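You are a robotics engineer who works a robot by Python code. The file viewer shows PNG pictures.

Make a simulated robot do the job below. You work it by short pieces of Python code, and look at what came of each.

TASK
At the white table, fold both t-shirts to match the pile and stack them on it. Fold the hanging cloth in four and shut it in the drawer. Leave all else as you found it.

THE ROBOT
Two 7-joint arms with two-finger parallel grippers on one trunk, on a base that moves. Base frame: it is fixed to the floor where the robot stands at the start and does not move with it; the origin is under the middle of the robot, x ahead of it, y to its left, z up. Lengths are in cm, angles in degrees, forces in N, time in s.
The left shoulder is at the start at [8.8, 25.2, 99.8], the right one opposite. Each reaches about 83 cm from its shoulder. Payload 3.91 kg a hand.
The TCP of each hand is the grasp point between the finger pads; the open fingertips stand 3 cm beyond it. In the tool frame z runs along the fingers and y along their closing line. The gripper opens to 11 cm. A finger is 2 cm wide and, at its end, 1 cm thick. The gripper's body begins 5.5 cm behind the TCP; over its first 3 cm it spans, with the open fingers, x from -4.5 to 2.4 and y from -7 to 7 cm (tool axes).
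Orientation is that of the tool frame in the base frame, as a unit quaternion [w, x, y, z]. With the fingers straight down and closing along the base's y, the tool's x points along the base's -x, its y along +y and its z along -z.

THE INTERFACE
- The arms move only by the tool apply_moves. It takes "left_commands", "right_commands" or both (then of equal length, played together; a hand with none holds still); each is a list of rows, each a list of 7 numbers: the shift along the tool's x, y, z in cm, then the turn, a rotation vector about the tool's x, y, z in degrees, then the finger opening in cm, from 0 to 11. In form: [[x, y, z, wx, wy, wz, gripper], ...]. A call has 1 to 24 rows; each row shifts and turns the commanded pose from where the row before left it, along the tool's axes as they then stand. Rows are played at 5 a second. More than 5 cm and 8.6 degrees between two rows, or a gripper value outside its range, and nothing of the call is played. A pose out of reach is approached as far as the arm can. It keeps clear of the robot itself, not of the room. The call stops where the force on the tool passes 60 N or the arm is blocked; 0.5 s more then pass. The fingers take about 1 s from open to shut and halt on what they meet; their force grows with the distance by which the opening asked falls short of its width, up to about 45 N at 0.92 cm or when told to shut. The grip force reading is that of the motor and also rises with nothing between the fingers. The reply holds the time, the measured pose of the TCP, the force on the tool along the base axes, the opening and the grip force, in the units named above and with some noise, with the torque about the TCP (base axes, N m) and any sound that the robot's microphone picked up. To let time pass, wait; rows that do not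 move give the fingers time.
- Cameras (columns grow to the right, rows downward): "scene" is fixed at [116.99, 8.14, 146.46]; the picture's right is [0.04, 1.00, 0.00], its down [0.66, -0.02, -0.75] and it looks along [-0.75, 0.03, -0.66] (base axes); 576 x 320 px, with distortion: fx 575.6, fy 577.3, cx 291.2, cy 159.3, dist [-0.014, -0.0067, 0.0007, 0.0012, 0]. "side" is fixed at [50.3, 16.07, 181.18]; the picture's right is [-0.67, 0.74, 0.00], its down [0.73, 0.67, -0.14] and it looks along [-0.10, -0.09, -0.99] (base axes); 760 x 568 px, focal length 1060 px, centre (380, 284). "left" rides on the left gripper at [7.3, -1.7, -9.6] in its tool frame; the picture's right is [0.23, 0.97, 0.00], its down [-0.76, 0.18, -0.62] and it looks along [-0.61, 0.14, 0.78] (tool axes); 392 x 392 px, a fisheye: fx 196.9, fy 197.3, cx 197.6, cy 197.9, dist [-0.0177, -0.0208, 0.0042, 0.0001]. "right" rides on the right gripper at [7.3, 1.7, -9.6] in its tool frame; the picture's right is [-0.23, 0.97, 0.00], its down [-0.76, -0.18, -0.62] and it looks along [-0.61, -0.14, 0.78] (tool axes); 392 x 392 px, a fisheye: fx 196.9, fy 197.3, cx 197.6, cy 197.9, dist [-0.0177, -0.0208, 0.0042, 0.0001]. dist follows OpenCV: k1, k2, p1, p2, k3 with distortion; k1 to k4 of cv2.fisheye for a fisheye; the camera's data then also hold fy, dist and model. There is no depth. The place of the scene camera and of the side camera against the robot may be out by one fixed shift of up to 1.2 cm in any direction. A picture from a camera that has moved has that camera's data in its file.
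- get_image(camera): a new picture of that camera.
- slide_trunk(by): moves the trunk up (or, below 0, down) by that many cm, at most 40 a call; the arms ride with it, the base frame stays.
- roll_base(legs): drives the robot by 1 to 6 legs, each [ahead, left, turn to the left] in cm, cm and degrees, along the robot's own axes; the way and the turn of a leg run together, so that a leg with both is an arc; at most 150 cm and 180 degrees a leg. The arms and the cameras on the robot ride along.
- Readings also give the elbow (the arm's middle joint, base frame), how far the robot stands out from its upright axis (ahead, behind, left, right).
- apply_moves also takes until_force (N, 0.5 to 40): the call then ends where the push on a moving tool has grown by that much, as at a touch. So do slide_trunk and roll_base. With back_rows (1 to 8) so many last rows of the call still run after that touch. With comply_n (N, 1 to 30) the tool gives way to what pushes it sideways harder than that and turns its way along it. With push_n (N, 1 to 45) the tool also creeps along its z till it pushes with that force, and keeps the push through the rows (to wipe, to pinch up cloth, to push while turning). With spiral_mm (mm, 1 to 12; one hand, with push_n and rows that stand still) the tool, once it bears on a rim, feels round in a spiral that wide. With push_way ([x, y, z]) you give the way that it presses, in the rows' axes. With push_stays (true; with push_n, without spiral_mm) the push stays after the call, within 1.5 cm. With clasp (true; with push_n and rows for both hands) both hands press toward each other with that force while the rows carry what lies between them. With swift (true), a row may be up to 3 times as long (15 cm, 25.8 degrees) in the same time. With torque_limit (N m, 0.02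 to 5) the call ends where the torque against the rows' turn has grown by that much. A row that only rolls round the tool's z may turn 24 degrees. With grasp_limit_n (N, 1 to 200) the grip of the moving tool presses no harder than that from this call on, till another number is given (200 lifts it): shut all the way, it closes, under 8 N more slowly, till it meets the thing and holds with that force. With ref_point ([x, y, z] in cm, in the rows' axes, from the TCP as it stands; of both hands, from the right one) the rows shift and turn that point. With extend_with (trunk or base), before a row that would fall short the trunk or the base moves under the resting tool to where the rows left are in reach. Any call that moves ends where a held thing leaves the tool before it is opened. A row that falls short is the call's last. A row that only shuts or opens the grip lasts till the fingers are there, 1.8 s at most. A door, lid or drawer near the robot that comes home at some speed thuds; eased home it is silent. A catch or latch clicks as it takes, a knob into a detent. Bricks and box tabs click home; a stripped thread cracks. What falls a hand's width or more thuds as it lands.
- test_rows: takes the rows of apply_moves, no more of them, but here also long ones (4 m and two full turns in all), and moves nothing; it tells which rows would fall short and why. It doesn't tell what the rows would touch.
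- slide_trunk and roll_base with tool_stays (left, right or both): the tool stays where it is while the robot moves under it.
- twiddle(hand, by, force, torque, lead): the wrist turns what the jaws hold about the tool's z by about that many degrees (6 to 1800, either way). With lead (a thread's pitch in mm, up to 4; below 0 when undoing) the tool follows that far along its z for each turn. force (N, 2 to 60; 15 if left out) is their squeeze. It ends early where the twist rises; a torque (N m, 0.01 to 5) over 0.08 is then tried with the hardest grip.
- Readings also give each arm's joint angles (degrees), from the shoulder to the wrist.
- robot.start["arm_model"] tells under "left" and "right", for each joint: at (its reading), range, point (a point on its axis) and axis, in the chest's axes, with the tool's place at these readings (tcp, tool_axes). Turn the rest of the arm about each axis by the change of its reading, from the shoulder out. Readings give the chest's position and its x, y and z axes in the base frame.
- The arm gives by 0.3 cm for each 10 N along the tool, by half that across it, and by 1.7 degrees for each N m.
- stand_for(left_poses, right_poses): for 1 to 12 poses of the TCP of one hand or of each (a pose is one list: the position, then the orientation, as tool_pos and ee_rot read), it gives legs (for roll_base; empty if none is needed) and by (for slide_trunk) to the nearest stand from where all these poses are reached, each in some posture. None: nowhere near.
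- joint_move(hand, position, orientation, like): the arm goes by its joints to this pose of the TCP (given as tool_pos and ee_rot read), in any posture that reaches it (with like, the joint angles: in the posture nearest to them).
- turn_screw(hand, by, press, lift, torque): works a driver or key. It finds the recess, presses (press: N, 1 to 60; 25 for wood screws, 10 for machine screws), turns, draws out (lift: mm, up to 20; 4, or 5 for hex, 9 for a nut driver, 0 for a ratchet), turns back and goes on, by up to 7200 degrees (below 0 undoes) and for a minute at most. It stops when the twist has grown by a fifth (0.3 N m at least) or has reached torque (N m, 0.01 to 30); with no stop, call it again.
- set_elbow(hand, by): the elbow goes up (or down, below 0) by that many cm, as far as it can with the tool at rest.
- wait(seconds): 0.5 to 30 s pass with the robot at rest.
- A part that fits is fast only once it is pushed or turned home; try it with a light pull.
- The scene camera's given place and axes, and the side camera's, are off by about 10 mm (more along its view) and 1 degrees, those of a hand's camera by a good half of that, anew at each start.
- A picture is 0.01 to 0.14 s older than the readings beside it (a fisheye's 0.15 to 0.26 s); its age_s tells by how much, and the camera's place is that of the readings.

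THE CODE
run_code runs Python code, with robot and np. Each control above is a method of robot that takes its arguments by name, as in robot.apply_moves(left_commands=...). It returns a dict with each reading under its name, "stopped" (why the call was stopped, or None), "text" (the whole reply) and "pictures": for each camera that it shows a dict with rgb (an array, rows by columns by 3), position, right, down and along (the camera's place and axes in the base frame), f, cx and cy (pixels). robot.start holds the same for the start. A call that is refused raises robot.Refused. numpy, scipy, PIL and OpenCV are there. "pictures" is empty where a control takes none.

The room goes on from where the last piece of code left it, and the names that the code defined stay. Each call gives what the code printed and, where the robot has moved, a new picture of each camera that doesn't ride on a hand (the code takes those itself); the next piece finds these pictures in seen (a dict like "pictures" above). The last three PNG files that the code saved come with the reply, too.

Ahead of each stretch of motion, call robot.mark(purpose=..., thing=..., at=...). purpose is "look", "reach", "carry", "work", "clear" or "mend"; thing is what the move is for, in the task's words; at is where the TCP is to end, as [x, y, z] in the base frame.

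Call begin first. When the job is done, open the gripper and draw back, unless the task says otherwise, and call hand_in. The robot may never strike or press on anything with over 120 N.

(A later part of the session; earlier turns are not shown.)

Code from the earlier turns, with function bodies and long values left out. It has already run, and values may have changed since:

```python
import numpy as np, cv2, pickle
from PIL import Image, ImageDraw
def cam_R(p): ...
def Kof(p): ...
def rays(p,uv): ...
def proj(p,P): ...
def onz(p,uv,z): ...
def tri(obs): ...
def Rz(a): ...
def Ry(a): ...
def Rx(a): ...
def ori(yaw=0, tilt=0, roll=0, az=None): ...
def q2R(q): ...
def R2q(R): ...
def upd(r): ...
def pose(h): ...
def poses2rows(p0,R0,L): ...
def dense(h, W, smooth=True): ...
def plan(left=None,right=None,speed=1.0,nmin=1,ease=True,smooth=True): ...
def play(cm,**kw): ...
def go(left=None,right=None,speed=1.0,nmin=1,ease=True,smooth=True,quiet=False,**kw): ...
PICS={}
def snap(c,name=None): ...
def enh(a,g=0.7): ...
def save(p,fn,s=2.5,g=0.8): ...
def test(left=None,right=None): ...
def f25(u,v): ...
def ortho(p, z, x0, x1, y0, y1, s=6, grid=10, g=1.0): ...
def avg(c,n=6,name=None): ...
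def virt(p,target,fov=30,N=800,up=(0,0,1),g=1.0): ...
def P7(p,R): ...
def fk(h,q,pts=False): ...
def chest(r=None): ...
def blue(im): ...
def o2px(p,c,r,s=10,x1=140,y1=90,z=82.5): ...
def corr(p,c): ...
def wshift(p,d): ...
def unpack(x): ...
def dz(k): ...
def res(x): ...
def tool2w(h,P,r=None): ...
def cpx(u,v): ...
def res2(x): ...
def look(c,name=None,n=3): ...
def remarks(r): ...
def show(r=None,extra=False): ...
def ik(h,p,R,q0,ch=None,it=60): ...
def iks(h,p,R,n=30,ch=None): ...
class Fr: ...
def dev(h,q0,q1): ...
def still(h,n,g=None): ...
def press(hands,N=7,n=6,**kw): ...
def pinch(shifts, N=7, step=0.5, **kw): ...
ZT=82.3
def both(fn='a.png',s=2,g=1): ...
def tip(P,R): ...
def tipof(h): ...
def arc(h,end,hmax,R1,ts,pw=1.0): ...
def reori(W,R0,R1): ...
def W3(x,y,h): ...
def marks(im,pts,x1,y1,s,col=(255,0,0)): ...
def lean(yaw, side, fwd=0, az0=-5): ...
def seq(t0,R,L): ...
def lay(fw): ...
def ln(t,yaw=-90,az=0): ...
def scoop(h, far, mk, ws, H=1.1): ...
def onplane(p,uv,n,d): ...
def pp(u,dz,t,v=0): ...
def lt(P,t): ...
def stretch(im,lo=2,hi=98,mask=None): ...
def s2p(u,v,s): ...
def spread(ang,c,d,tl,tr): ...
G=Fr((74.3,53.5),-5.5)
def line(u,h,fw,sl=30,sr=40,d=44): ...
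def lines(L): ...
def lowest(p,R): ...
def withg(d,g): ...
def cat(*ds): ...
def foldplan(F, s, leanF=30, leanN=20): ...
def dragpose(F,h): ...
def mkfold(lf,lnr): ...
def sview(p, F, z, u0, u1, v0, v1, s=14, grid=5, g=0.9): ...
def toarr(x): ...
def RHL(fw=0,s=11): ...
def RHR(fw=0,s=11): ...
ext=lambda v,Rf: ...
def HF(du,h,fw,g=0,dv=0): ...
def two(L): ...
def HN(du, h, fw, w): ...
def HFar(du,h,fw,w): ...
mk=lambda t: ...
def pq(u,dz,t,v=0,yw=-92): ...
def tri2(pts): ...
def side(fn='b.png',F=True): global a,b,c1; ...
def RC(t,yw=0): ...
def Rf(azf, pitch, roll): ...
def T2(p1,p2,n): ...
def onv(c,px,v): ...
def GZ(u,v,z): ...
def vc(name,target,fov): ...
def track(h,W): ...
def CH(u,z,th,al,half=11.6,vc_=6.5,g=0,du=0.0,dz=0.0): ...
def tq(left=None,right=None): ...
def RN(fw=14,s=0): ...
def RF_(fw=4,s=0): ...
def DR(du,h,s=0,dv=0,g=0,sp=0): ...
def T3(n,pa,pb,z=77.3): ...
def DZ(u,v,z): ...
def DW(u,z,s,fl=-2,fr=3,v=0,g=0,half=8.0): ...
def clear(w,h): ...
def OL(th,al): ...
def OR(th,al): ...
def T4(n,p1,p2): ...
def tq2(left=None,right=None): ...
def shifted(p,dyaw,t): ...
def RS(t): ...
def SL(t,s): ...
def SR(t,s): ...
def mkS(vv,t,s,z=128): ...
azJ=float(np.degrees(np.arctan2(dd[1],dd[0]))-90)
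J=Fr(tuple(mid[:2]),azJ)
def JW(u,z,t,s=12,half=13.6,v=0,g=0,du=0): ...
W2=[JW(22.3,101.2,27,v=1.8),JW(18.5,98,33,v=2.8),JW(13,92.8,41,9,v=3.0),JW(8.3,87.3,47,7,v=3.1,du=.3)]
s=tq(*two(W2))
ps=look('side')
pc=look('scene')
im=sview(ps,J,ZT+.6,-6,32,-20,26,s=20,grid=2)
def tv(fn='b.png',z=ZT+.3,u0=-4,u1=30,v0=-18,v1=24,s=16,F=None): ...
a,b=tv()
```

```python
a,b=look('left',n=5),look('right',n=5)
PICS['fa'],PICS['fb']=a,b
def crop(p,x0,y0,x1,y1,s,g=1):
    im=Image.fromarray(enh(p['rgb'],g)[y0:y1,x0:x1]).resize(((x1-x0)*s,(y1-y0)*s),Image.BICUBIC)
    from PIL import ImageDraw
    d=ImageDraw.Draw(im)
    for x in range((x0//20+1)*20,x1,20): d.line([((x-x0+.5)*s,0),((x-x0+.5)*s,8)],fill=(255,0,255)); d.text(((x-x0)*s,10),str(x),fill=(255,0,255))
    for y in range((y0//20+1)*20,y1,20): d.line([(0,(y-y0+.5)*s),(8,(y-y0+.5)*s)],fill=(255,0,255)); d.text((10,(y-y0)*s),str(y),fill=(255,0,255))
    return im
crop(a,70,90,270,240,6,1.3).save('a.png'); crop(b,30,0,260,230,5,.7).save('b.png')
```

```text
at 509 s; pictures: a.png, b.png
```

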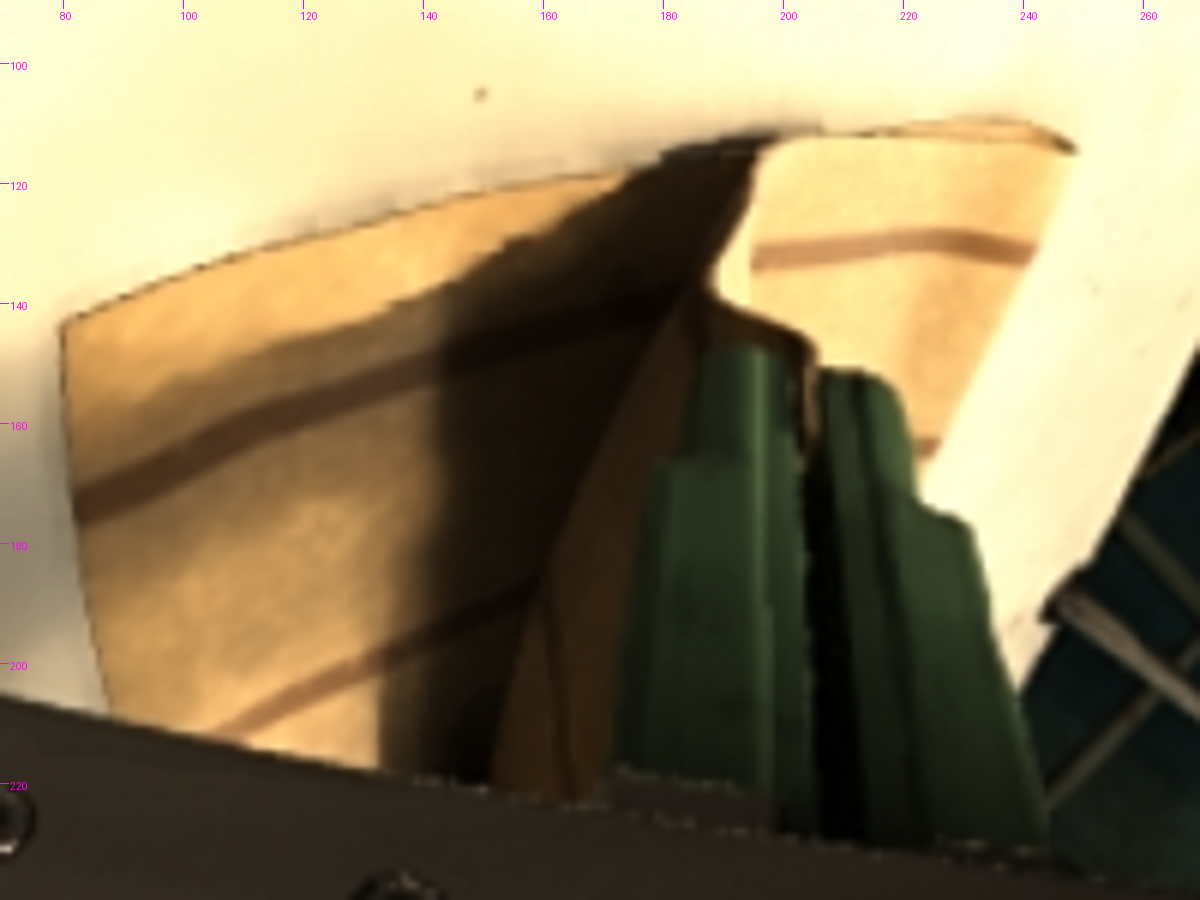

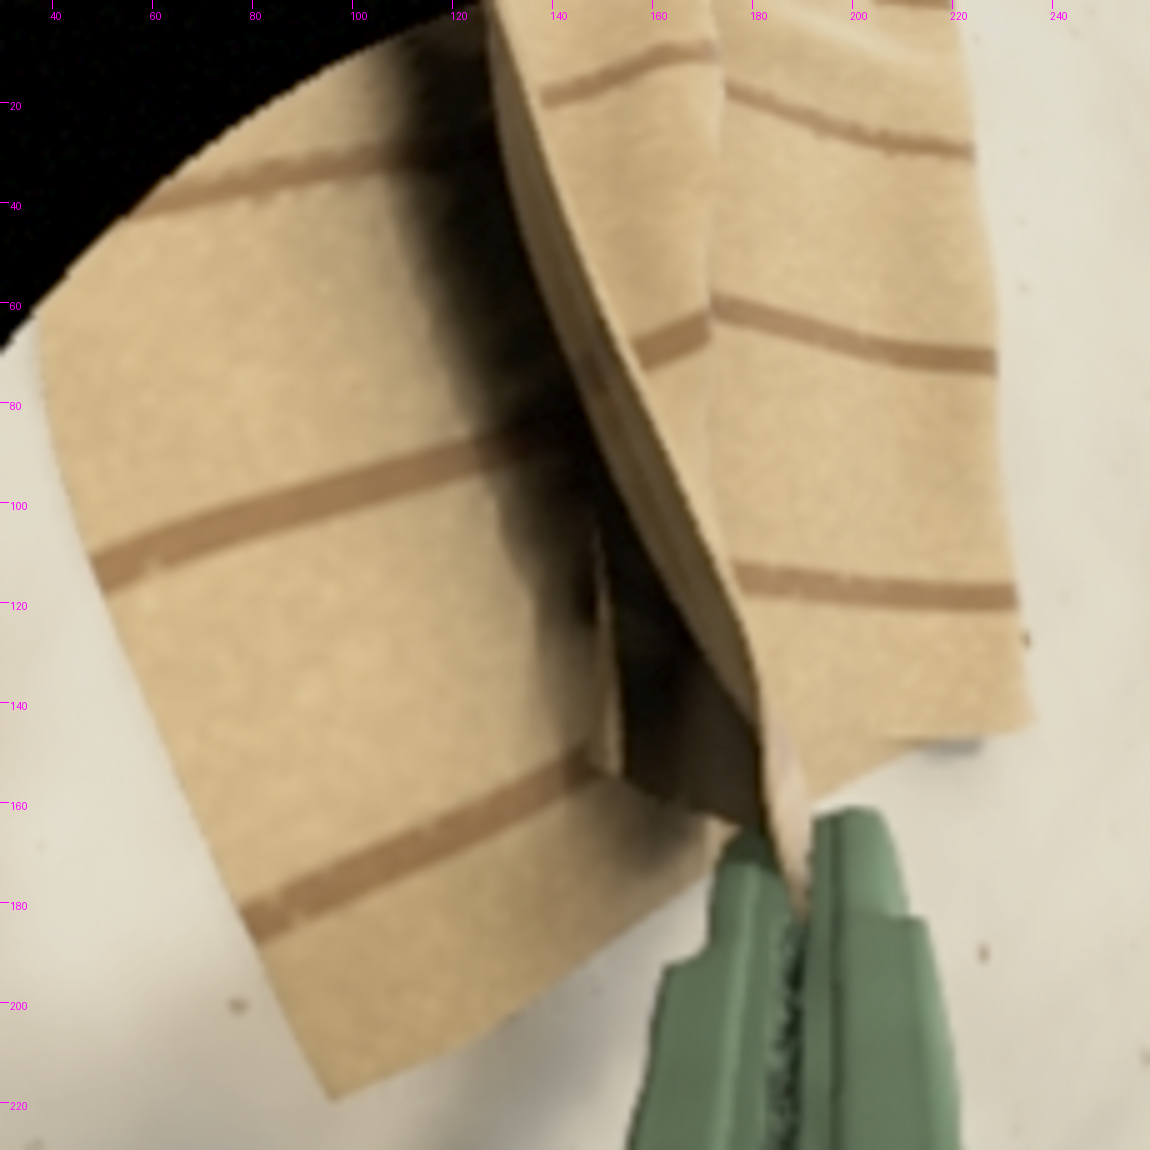

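```python
Z=ZT
PATH=[JW(13,Z+12.5,38,9,13.7,3.05),JW(20,Z+16.8,30,10,13.8,3.0),JW(25,Z+13.2,30,10,13.8,3.0)]
PATH2=[JW(17,Z+11.5,36,9,13.8,3.0),JW(10,Z+7,45,7,13.8,3.0),JW(6.5,Z+3.4,49,6,13.8,3.0)]
print(tq2(*two(PATH+PATH2)))
print([round(lowest(*w[0][:2]),1) for w in PATH2],[round(lowest(*w[1][:2]),1) for w in PATH2])
for w in PATH: print(G.inv(w[0][0]+3*w[0][1][:,2]),G.inv(w[1][0]+3*w[1][1][:,2]))
track('left',[w[0] for w in PATH+PATH2]); track('right',[w[1] for w in PATH+PATH2])
```

```text
every row is in reach
[np.float64(13.9), np.float64(7.8), np.float64(3.5)] [np.float64(13.6), np.float64(7.6), np.float64(3.4)]
[34.51 13.31] [ 33.06 -14.05]
[41.5  12.99] [ 40.04 -14.57]
[46.5  12.72] [ 45.04 -14.84]
   [120, 51, -98, 120, 54, -65, -12] 0.0 [89, 98, 115]
   [125, 43, -95, 98, 76, -65, -31] 0.0 [91, 94, 118]
   [120, 37, -96, 84, 76, -60, -38] 0.002 [93, 91, 116]
   [120, 47, -99, 110, 58, -61, -18] 0.0 [90, 97, 115]
   [112, 52, -103, 128, 31, -68, 2] 0.0 [89, 99, 112]
   [104, 52, -107, 133, 15, -74, 9] 0.002 [88, 99, 109]
   [119, 35, -97, 113, -127, 67, -9] 0.0 [77, 8, 115]
   [123, 28, -93, 89, -106, 66, -30] 0.0 [80, 11, 117]
   [119, 22, -93, 75, -105, 61, -38] 0.002 [81, 14, 115]
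   [118, 32, -97, 102, -122, 63, -16] 0.0 [78, 9, 115]
   [112, 35, -103, 120, -147, 71, 4] 0.0 [77, 8, 111]
   [106, 35, -107, 126, -161, 77, 11] 0.002 [77, 8, 108]
at 509 s; pictures: scene, side
```

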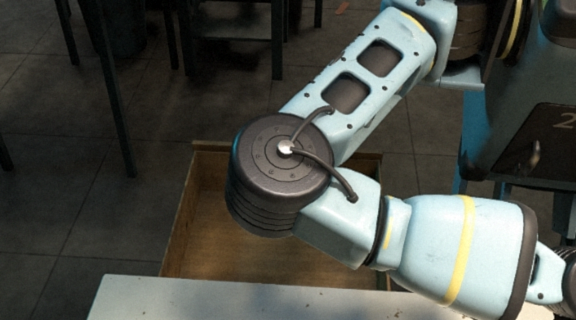

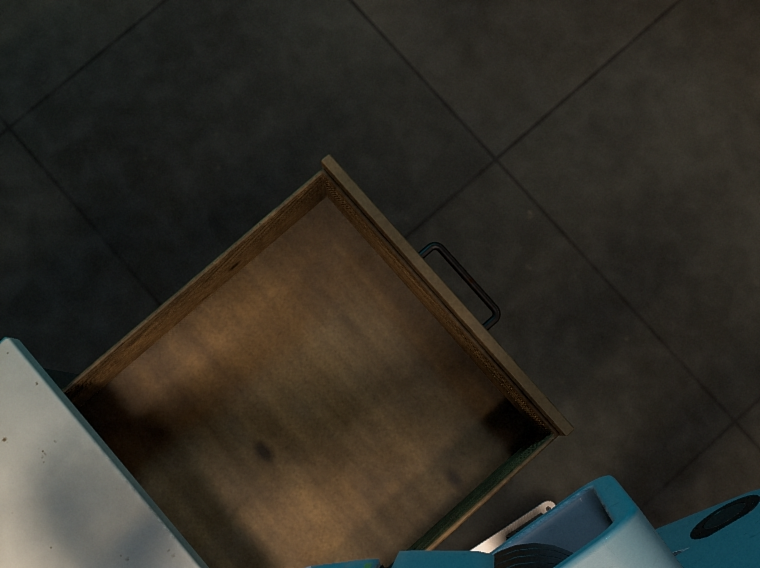

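```python
robot.mark(purpose='mend',thing='hanging cloth',at=[float(x) for x in PATH[-1][0][0]])
r=go(*two(PATH),speed=.6)
a,b=tv(u0=-4,u1=34,s=15); both('a.png',s=1.8)
```

```text
t 511.5 stopped: None
  left [120.41  62.39  98.22] z [ 0.46 -0.25 -0.85] y [ 0.85 -0.13  0.5 ] F [0.0, -2.3, 0.6] w 0.19 gf 45.4
  right [116.2   34.16  98.04] z [ 0.52  0.1  -0.85] y [ 0.85 -0.13  0.5 ] F [0.4, 1.8, 1.2] w 0.19 gf 45.1
  >> ["left joints allow a turn about the tool's z of: [130.0, -220.0]", "right joints allow a turn about the tool's z of: [240.0, -130.0]", 'stops so far: 1']
at 513 s; pictures: scene, side, b.png, a.png
```

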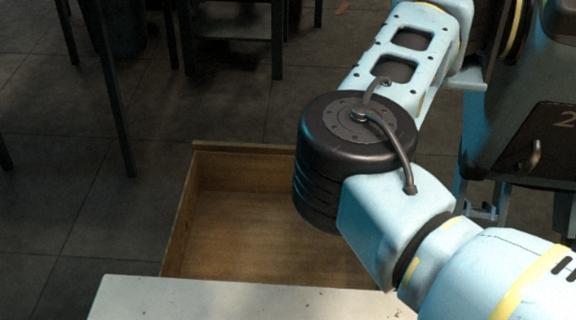

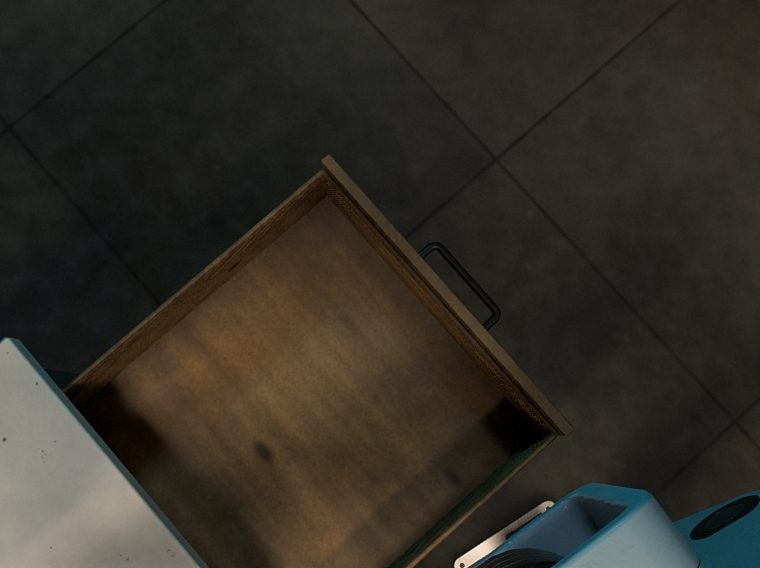

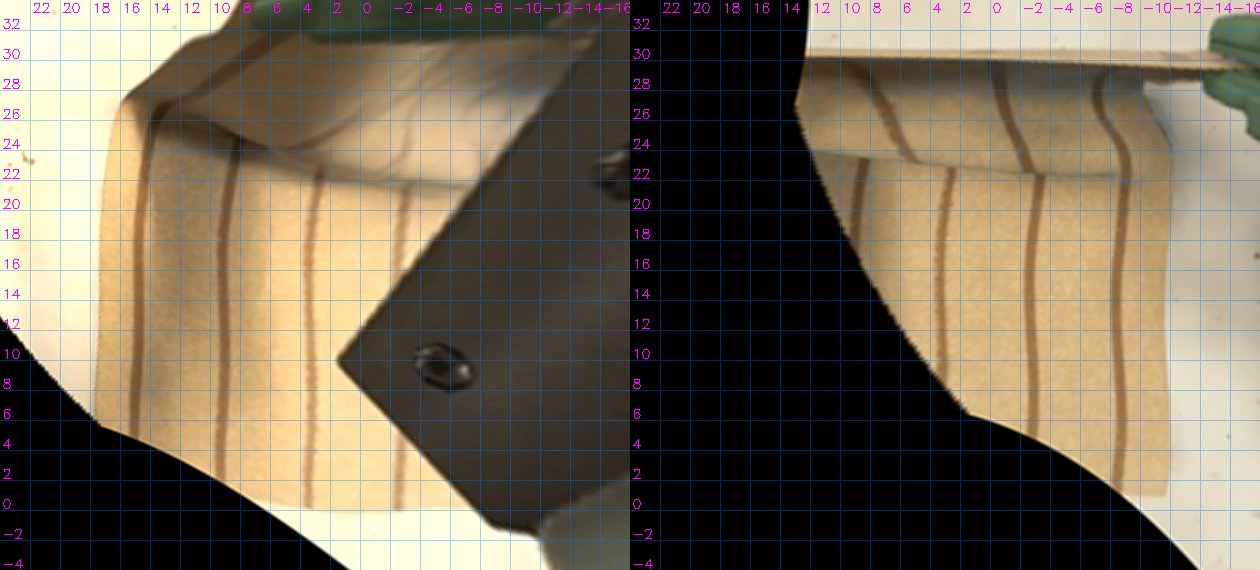

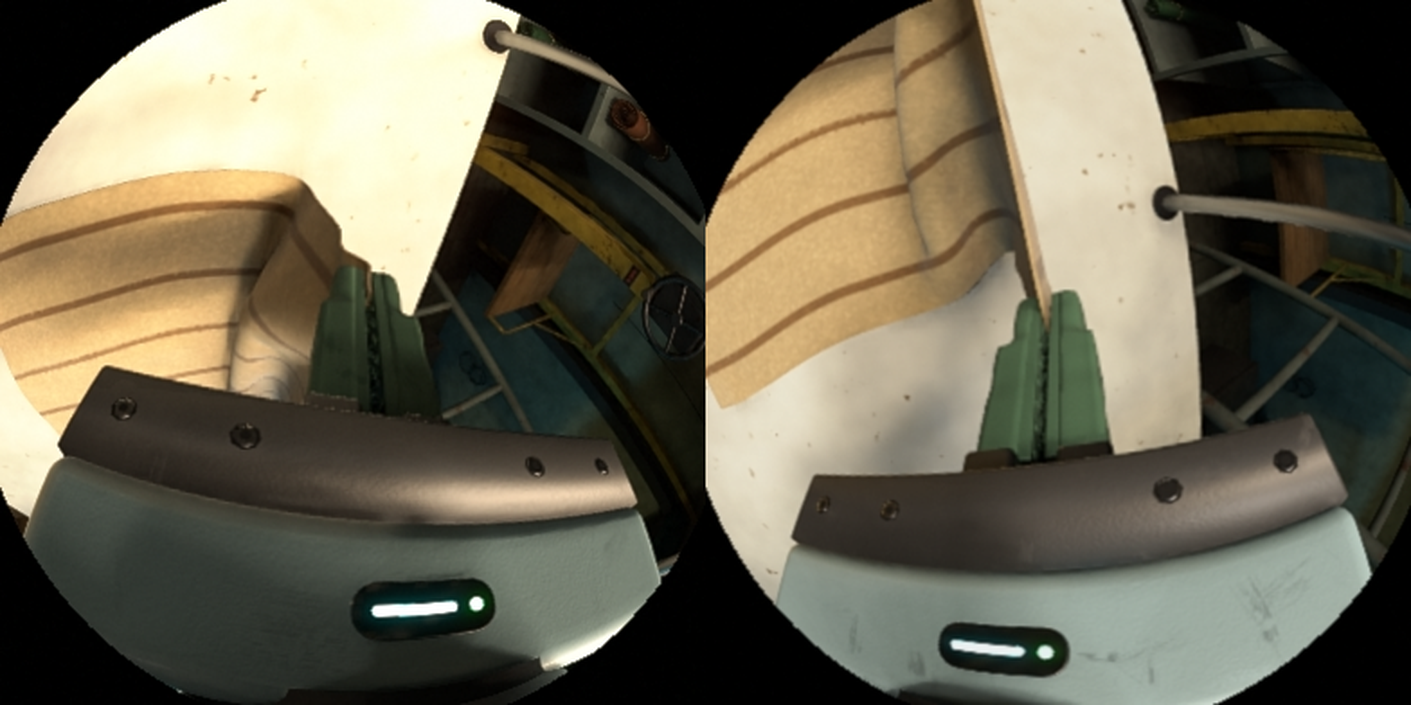

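```python
P2=[JW(17,Z+11.8,36,9,13.7,3.05),JW(10,Z+7.3,45,7,13.7,3.1),JW(7.2,Z+4.2,48,6,13.7,3.1)]
robot.mark(purpose='work',thing='hanging cloth',at=[float(x) for x in P2[-1][0][0]])
r=go(*two(P2),speed=.45)
a,b=tv(u0=-4,u1=34,s=15); both('a.png',s=1.8)
```

```text
t 515.4 stopped: None
  left [101.98  64.98  88.4 ] z [ 0.71 -0.21 -0.67] y [ 0.66 -0.1   0.74] F [1.0, -0.3, 1.0] w 0.19 gf 45.6
  right [97.9  37.24 88.6 ] z [ 0.74 -0.01 -0.67] y [ 0.67 -0.1   0.74] F [-0.6, 0.4, 1.6] w 0.19 gf 44.7
  >> ["left joints allow a turn about the tool's z of: [210.0, -260.0]", "right joints allow a turn about the tool's z of: [180.0, -220.0]", 'stops so far: 1']
at 515 s; pictures: scene, side, b.png, a.png
```

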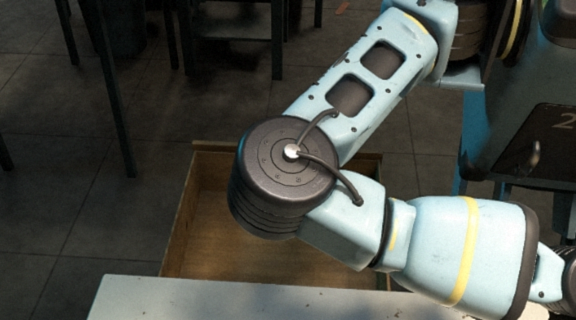

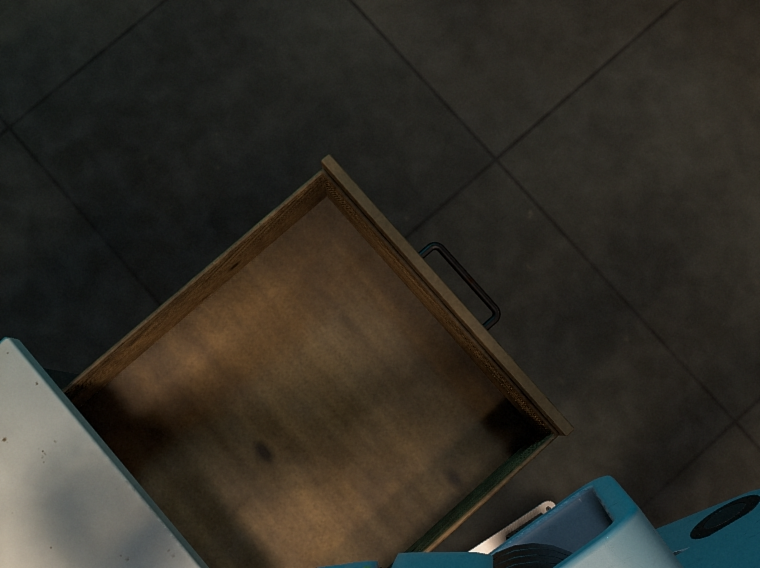

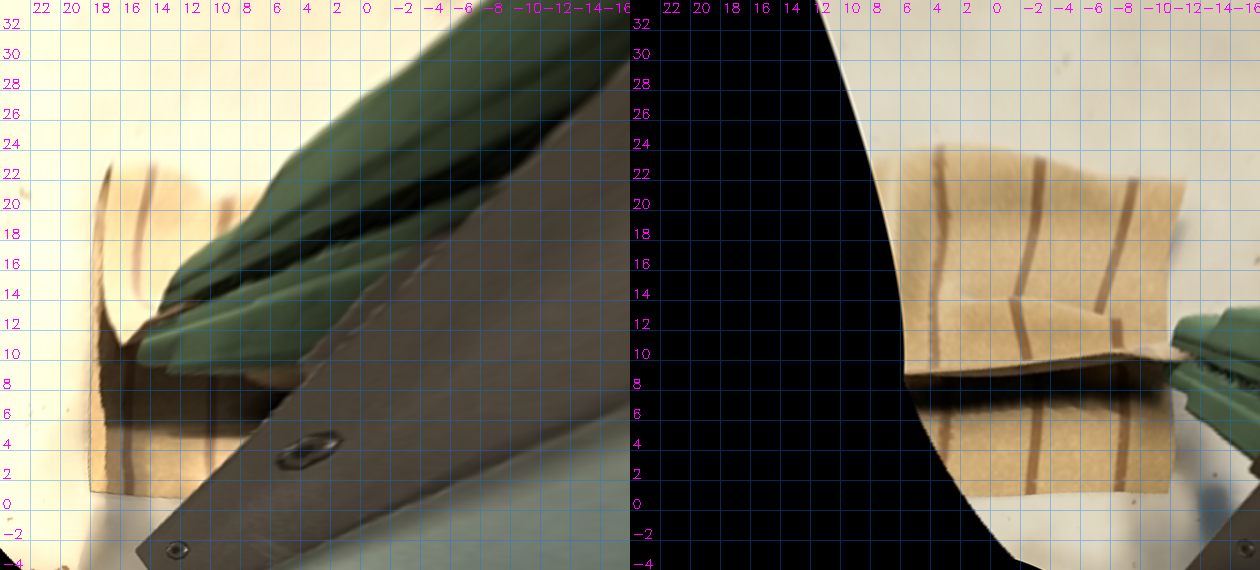

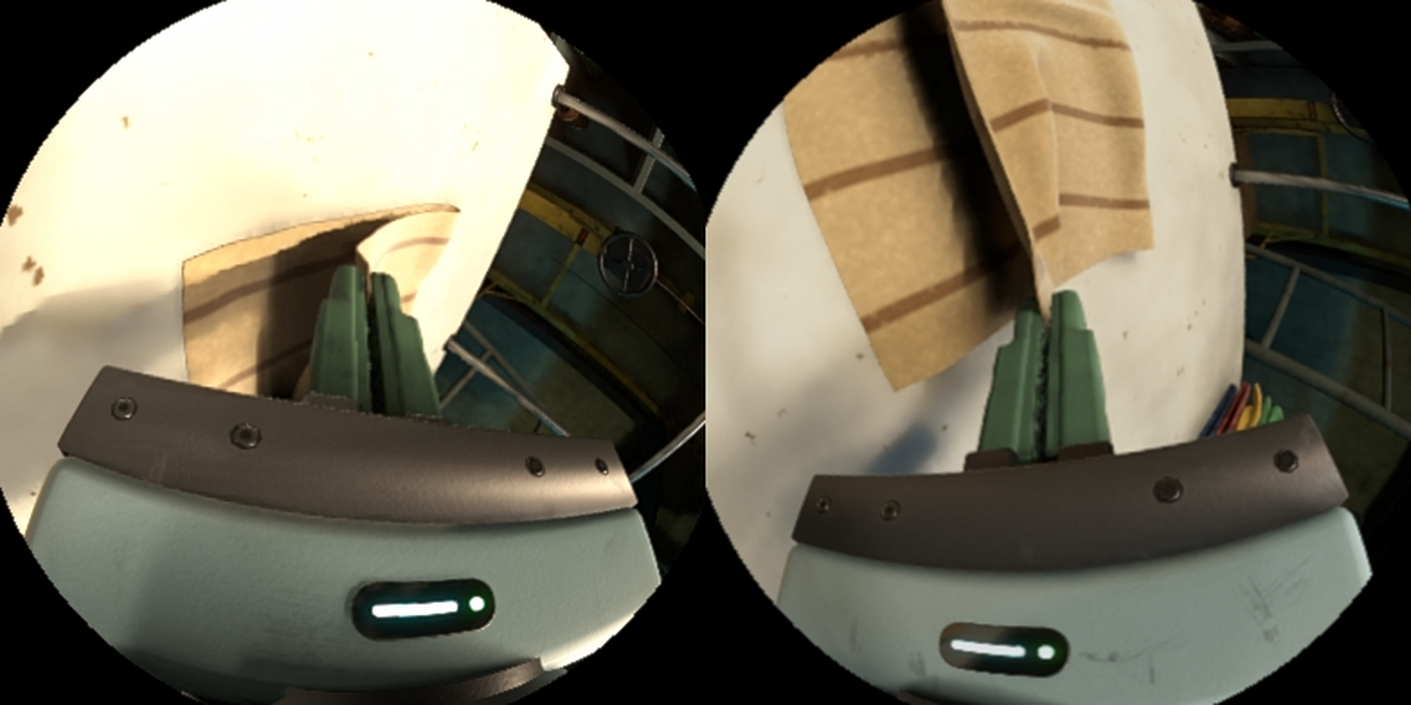

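```python
W=[JW(5.3,84.4,50,6,13.7,3.05,du=.5)]
print(lowest(*W[0][0][:2]),lowest(*W[0][1][:2]))
robot.mark(purpose='work',thing='hanging cloth',at=[float(x) for x in W[-1][0][0]])
r=go(*two(W),speed=.35)
a,b=tv(u0=-4,u1=34,s=15); both('a.png',s=1.8)
```

```text
2.010197846841848 1.8690996846410002
t 516.5 stopped: None
  left [100.64  65.23  86.36] z [ 0.74 -0.21 -0.64] y [ 0.63 -0.1   0.77] F [1.2, -0.1, 1.4] w 0.19 gf 45.3
  right [95.43 37.56 86.28] z [ 0.77 -0.01 -0.64] y [ 0.63 -0.09  0.77] F [-0.5, 0.5, 1.8] w 0.19 gf 45.3
  >> ["left joints allow a turn about the tool's z of: [210.0, -260.0]", "right joints allow a turn about the tool's z of: [150.0, -230.0]", 'stops so far: 1']
at 517 s; pictures: scene, side, b.png, a.png
```

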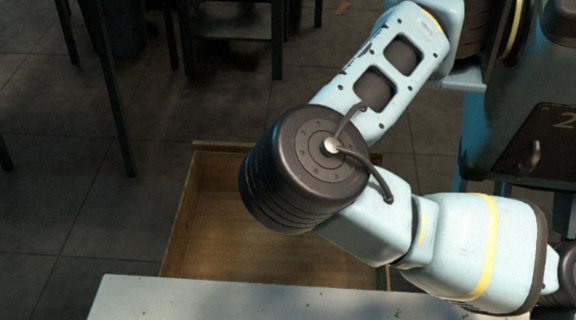

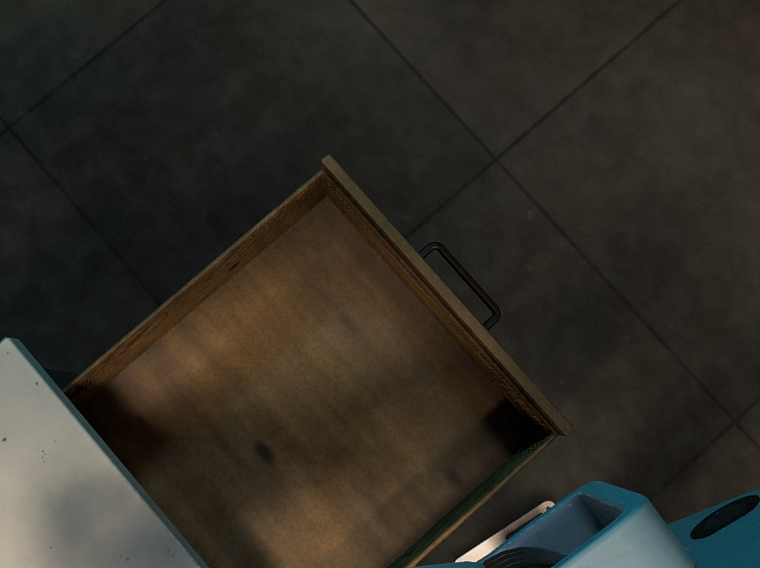

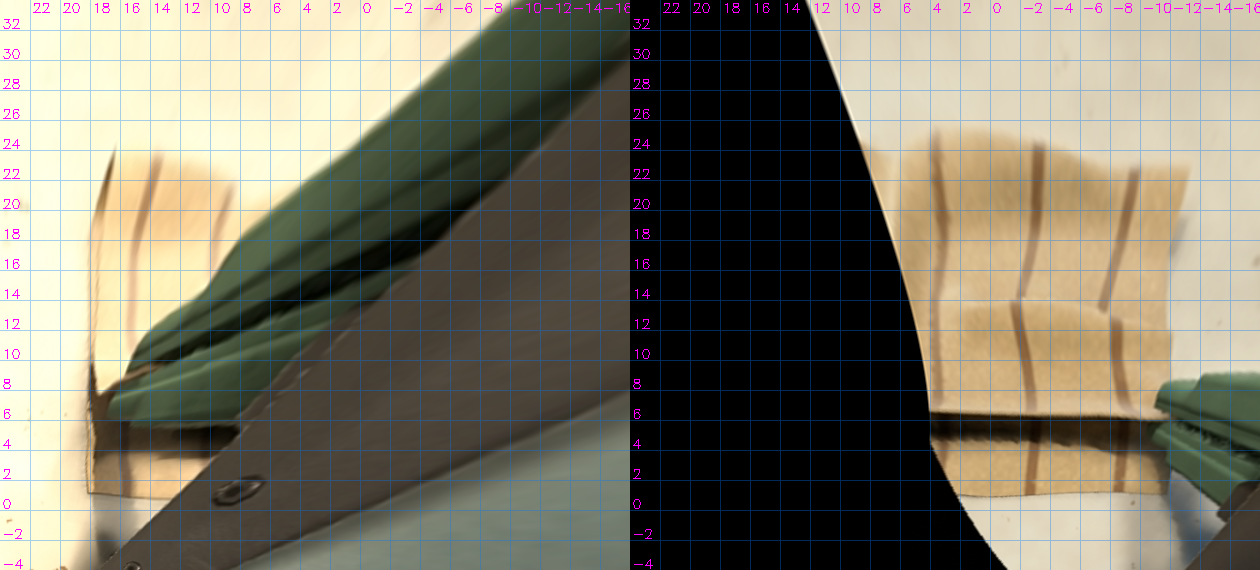

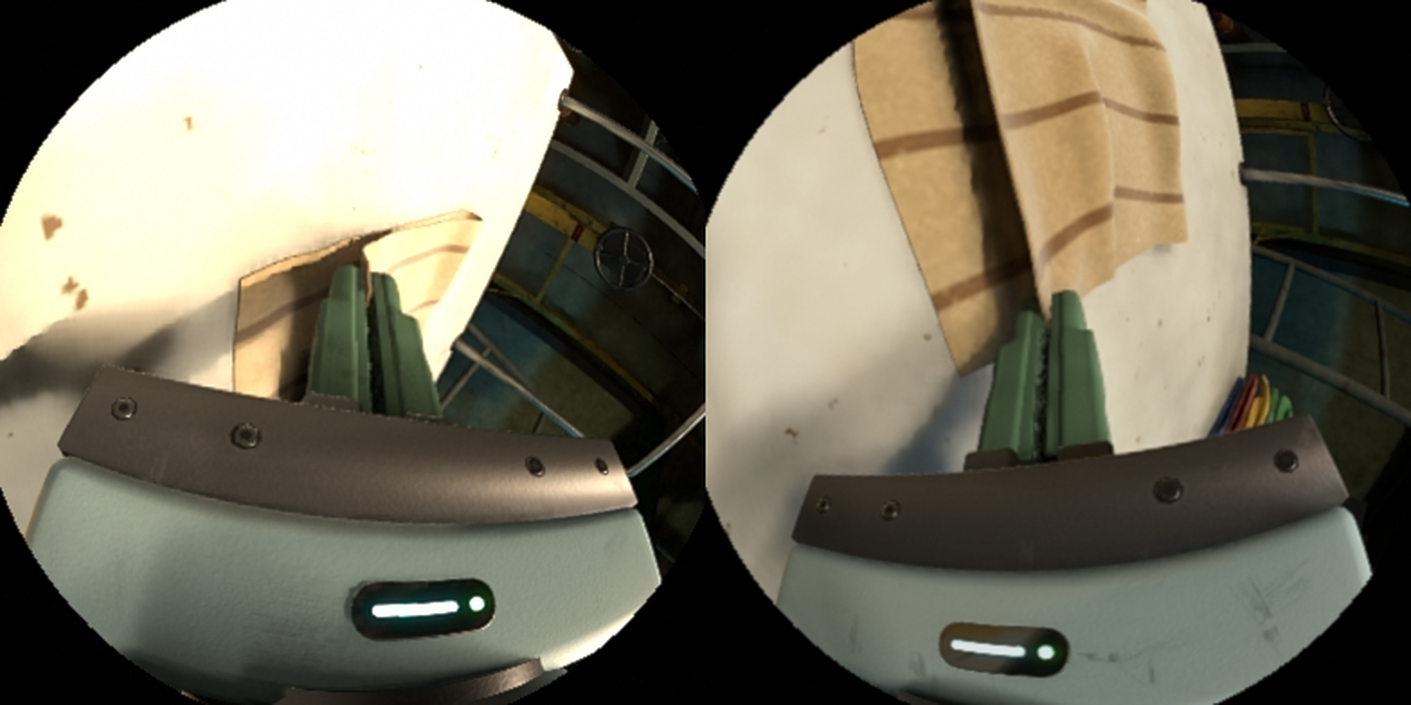

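```python
def RNj(fw=8,s=0): return lean(azJ,s,fw,azJ)
def RFj(fw=2,s=0): return lean(azJ-180,s,fw,azJ)
def JT(u,v,h,R,g): return (tip(J(u,v,h),R),R,g)
pl,Rl=pose('left'); pr,Rr=pose('right')
WL=[(pl,Rl,1.8),(pl-3.6*Rl[:,2]+[0,0,.2],Rl,2.2),JT(.5,12.5,9,lean(azJ-55,-4,28,azJ),4),JT(1,4.5,8,RNj(),5.5)]
WR=[(pr,Rr,1.8),(pr-3.6*Rr[:,2]+[0,0,.2],Rr,2.2),JT(7,-8,11,lean(azJ-125,4,25,azJ),4),JT(17.5,2,10,RFj(),5.5)]
EL=[JT(1.8,3,0,RNj(),5.5),JT(1.8,3,19,RNj(),0)]; ER=[JT(17.5,3,0,RFj(),5.5),JT(17.5,3,19,RFj(),0)]
print(tq2(WL+EL,WR+ER))
track('left',WL+EL); track('right',WR+ER)
```

```text
every row is in reach
   [102, 51, -108, 133, 10, -74, 10] 0.0 [88, 99, 107]
   [103, 54, -108, 140, 12, -79, 10] 0.0 [87, 100, 108]
   [106, 44, -87, 136, 54, -90, 37] 0.0 [91, 95, 110]
   [100, 23, -76, 112, 71, -102, 86] 0.0 [94, 84, 106]
   [94, 21, -82, 106, 62, -94, 84] 0.001 [93, 83, 102]
   [111, 18, -68, 106, 82, -111, 87] 0.0 [95, 81, 112]
   [115, 29, -122, 127, -164, 77, 26] 0.0 [79, 10, 112]
   [118, 31, -121, 135, -162, 82, 26] 0.0 [78, 10, 113]
   [122, 28, -98, 113, -113, 77, 31] 0.0 [80, 11, 117]
   [116, -9, -90, 39, -91, 89, 46] 0.001 [85, 32, 114]
   [107, -15, -93, 29, -95, 80, 42] 0.001 [84, 35, 109]
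   [125, -14, -86, 30, -88, 96, 42] 0.002 [85, 35, 119]
at 517 s; pictures: scene, side
```

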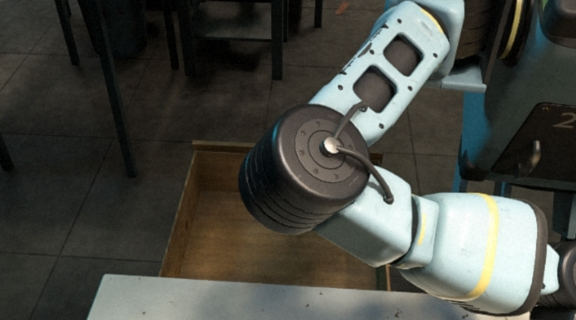

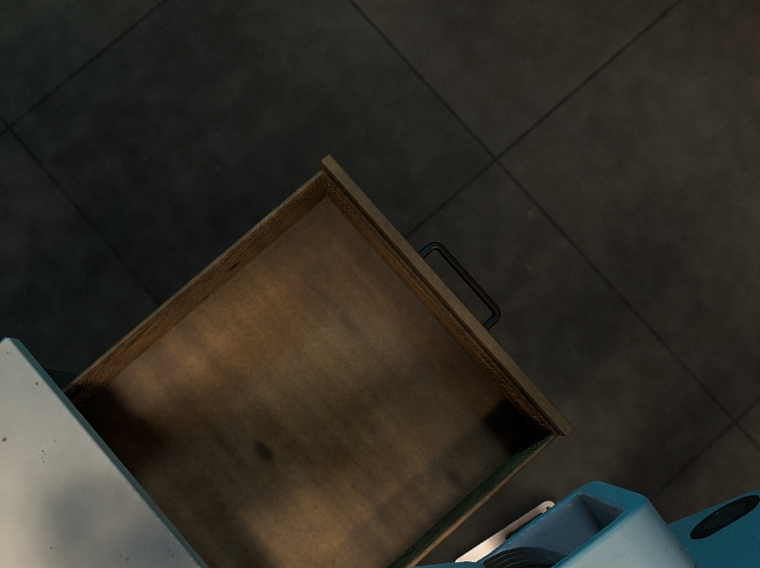

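```python
robot.mark(purpose='clear',thing='hanging cloth',at=[float(x) for x in WL[1][0]])
r=play({'left_commands':still('left',2,1.8),'right_commands':still('right',2,1.8)})
r=go(WL[1:2],WR[1:2],speed=.4)
a,b=tv(u0=-4,u1=30,s=15); both('a.png',s=1.8)
```

```text
t 518.8 stopped: None
  left [98.02 66.02 88.93] z [ 0.74 -0.21 -0.64] y [ 0.63 -0.1   0.77] F [1.0, 0.1, 1.2] w 2.17 gf 0.0
  right [92.69 37.6  88.79] z [ 0.77 -0.02 -0.63] y [ 0.63 -0.09  0.77] F [-0.9, 0.5, 1.4] w 2.08 gf 0.1
  >> ["left joints allow a turn about the tool's z of: [210.0, -260.0]", "right joints allow a turn about the tool's z of: [150.0, -230.0]", 'stops so far: 1']
at 519 s; pictures: scene, side, b.png, a.png
```

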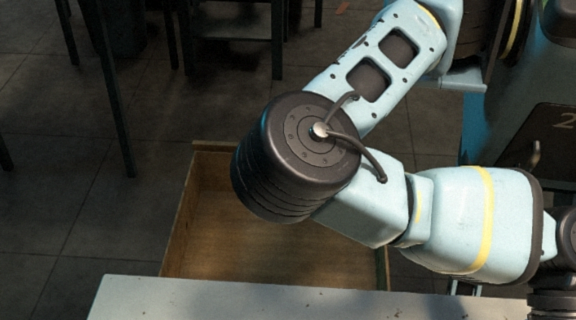

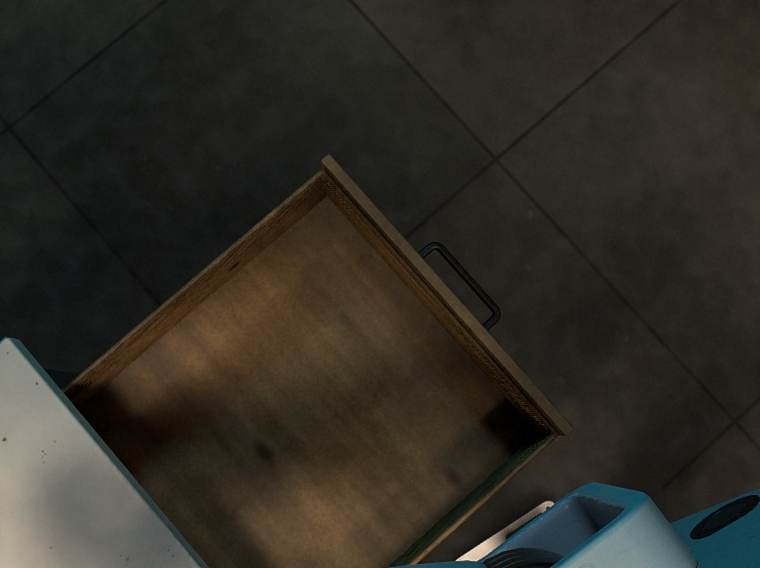

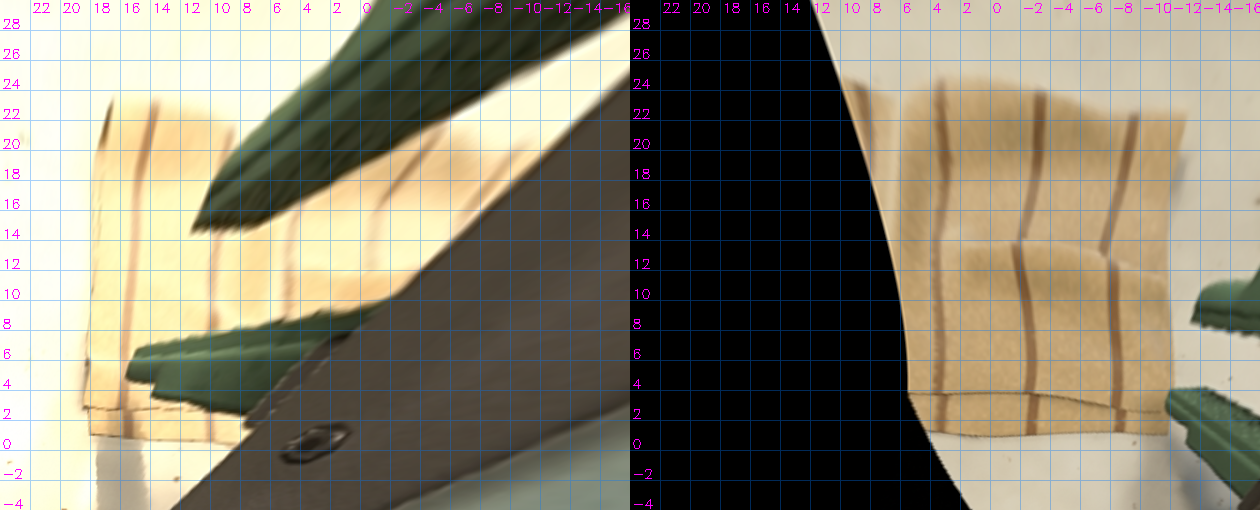

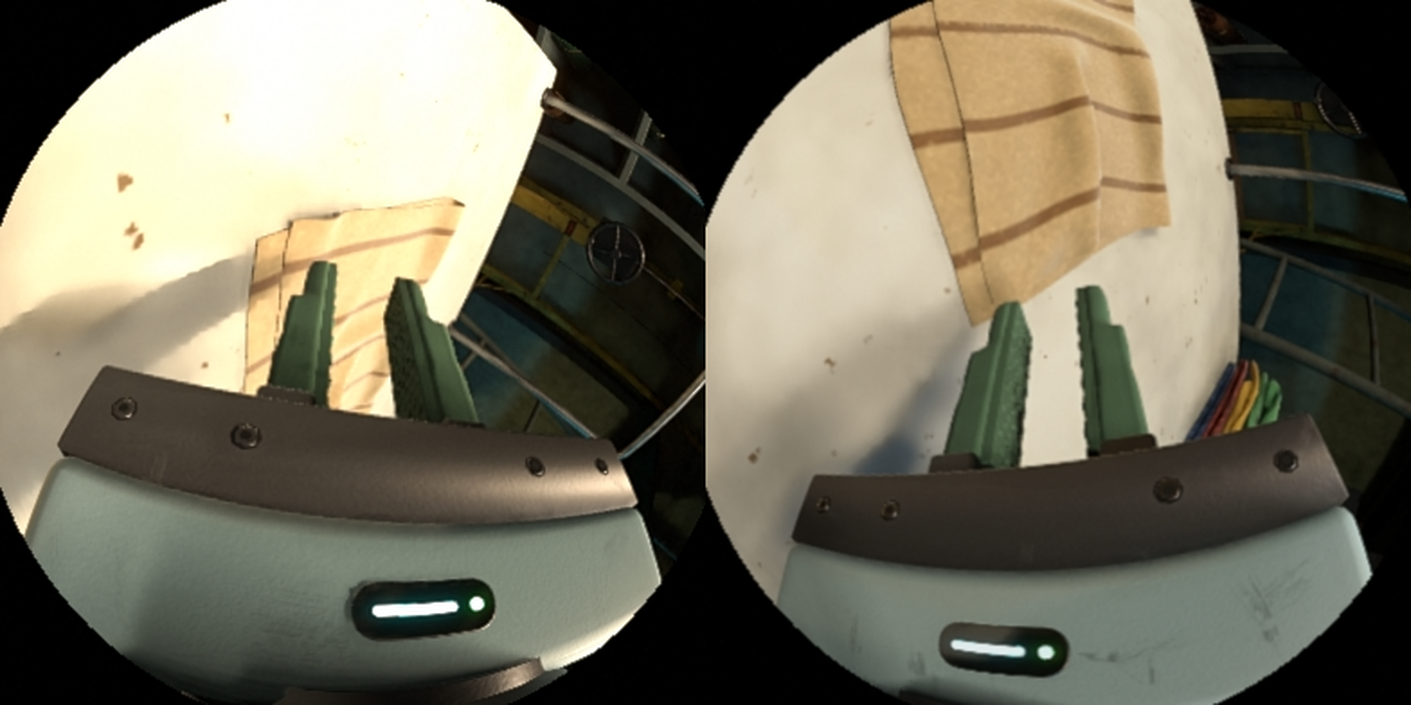

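```python
robot.mark(purpose='reach',thing='hanging cloth',at=[float(x) for x in EL[0][0]])
WL2=[JT(.5,12.5,9,lean(azJ-55,-4,28,azJ),4),JT(1.6,3.6,6,RNj(),5.5)]
WR2=[JT(7,-8,11,lean(azJ-125,4,25,azJ),4),JT(17.5,2.4,8,RFj(),5.5)]
r=go(WL2,WR2,speed=.8)
a,b=tv(u0=-4,u1=28,s=16); both('a.png',s=1.8)
```

```text
t 523.0 stopped: None
  left [96.25 52.16 91.24] z [ 0.13 -0.02 -0.99] y [0.15 0.99 0.  ] F [0.7, -0.2, 0.4] w 5.36 gf 0.1
  right [112.17  48.56  93.3 ] z [ 0.03 -0.   -1.  ] y [-0.14 -0.99 -0.  ] F [0.1, -0.1, 0.2] w 5.39 gf 0.2
  >> ["left joints allow a turn about the tool's z of: [260.0, -90.0]", "right joints allow a turn about the tool's z of: [120.0, -210.0]", 'stops so far: 1']
at 523 s; pictures: scene, side, b.png, a.png
```

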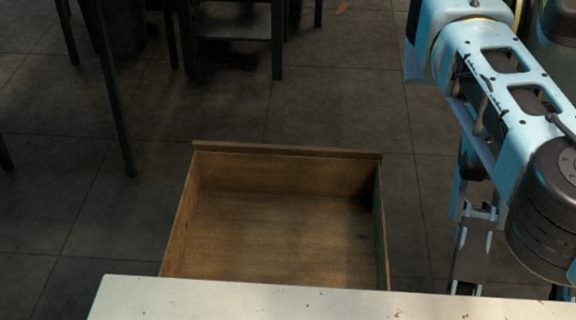

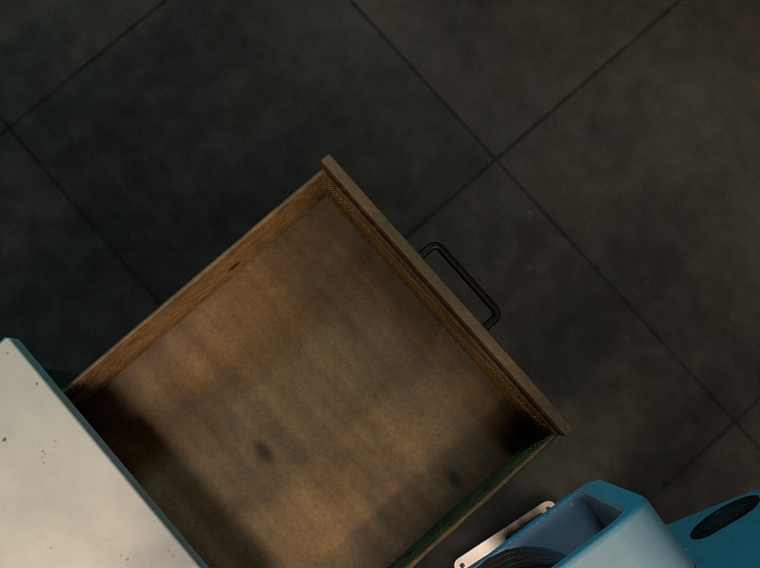

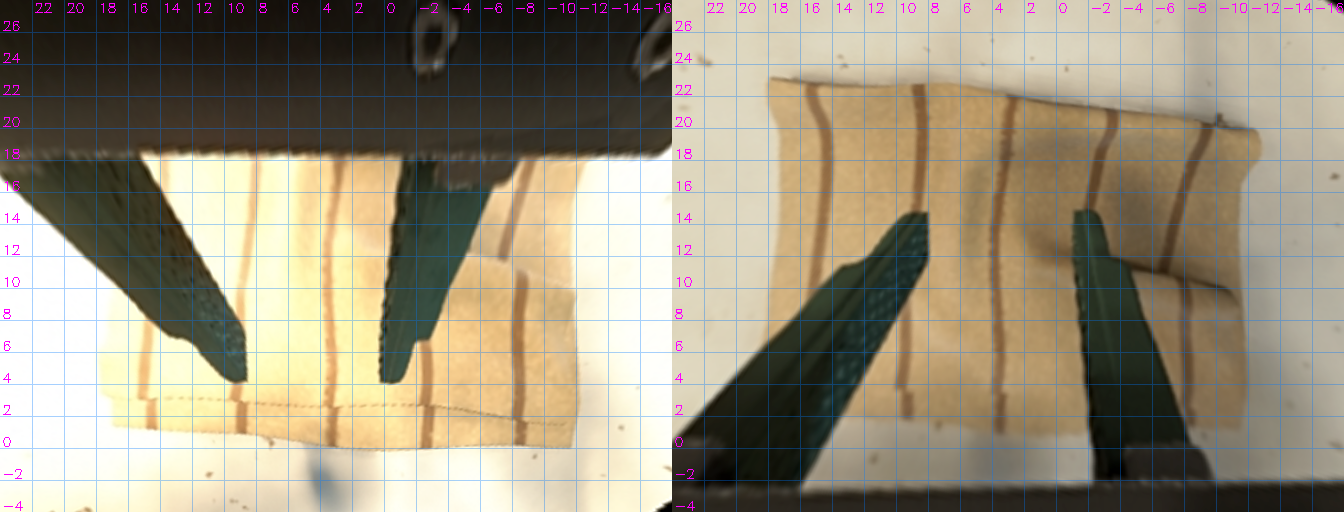

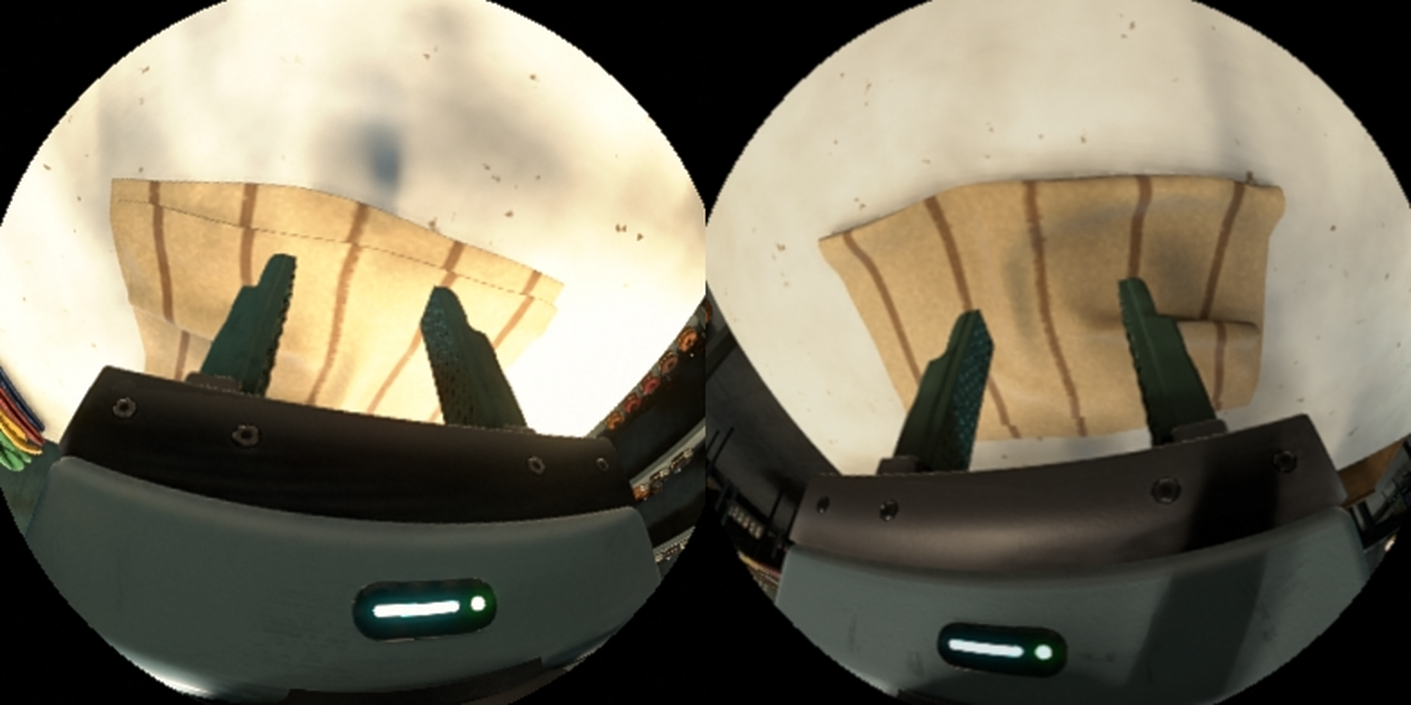

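```python
r=go([JT(1.25,3.15,.9,RNj(),5.5)],[JT(19.0,2.9,1.1,RFj(),5.5)],speed=.45)
r=press(['left','right'],7,5)
print(J.inv(tipof('left')),tipof('left')[2],J.inv(tipof('right')),tipof('right')[2])
a,b=tv(u0=-4,u1=28,s=16); both('a.png',s=1.8)
```

```text
t 524.3 stopped: None
  left [95.92 51.93 87.08] z [ 0.14 -0.03 -0.99] y [ 0.15  0.99 -0.01] F [1.0, -0.2, 0.5] w 5.36 gf 0.0
  right [113.18  48.75  88.58] z [ 0.03 -0.   -1.  ] y [-0.15 -0.99 -0.  ] F [0.1, -0.2, 0.3] w 5.39 gf 0.1
  >> ["right hand out of reach, approached as far as the arm can: row 3 (row 3: the arm would meet the robot's body; short by 1.0 cm and 0.0 degrees)", "left joints allow a turn about the tool's z of: [260.0, -100.0]", "right joints allow a turn about the tool's z of: [0.0, -210.0]", 'stops so far: 1']
t 525.8 stopped: None
  left [96.06 51.85 85.82] z [ 0.14 -0.03 -0.99] y [ 0.15  0.99 -0.01] F [0.9, -0.3, 0.1] w 5.36 gf 0.0
  right [113.22  48.75  87.24] z [ 0.03 -0.   -1.  ] y [-0.15 -0.99 -0.  ] F [0.2, -0.3, 0.4] w 5.39 gf 0.0
  >> ["left joints allow a turn about the tool's z of: [260.0, -100.0]", "right joints allow a turn about the tool's z of: [0.0, -210.0]", 'stops so far: 1']
[1.43 3.21] 82.85071737852782 [18.53  2.72] 84.24154169936861
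at 526 s; pictures: scene, side, b.png, a.png
```

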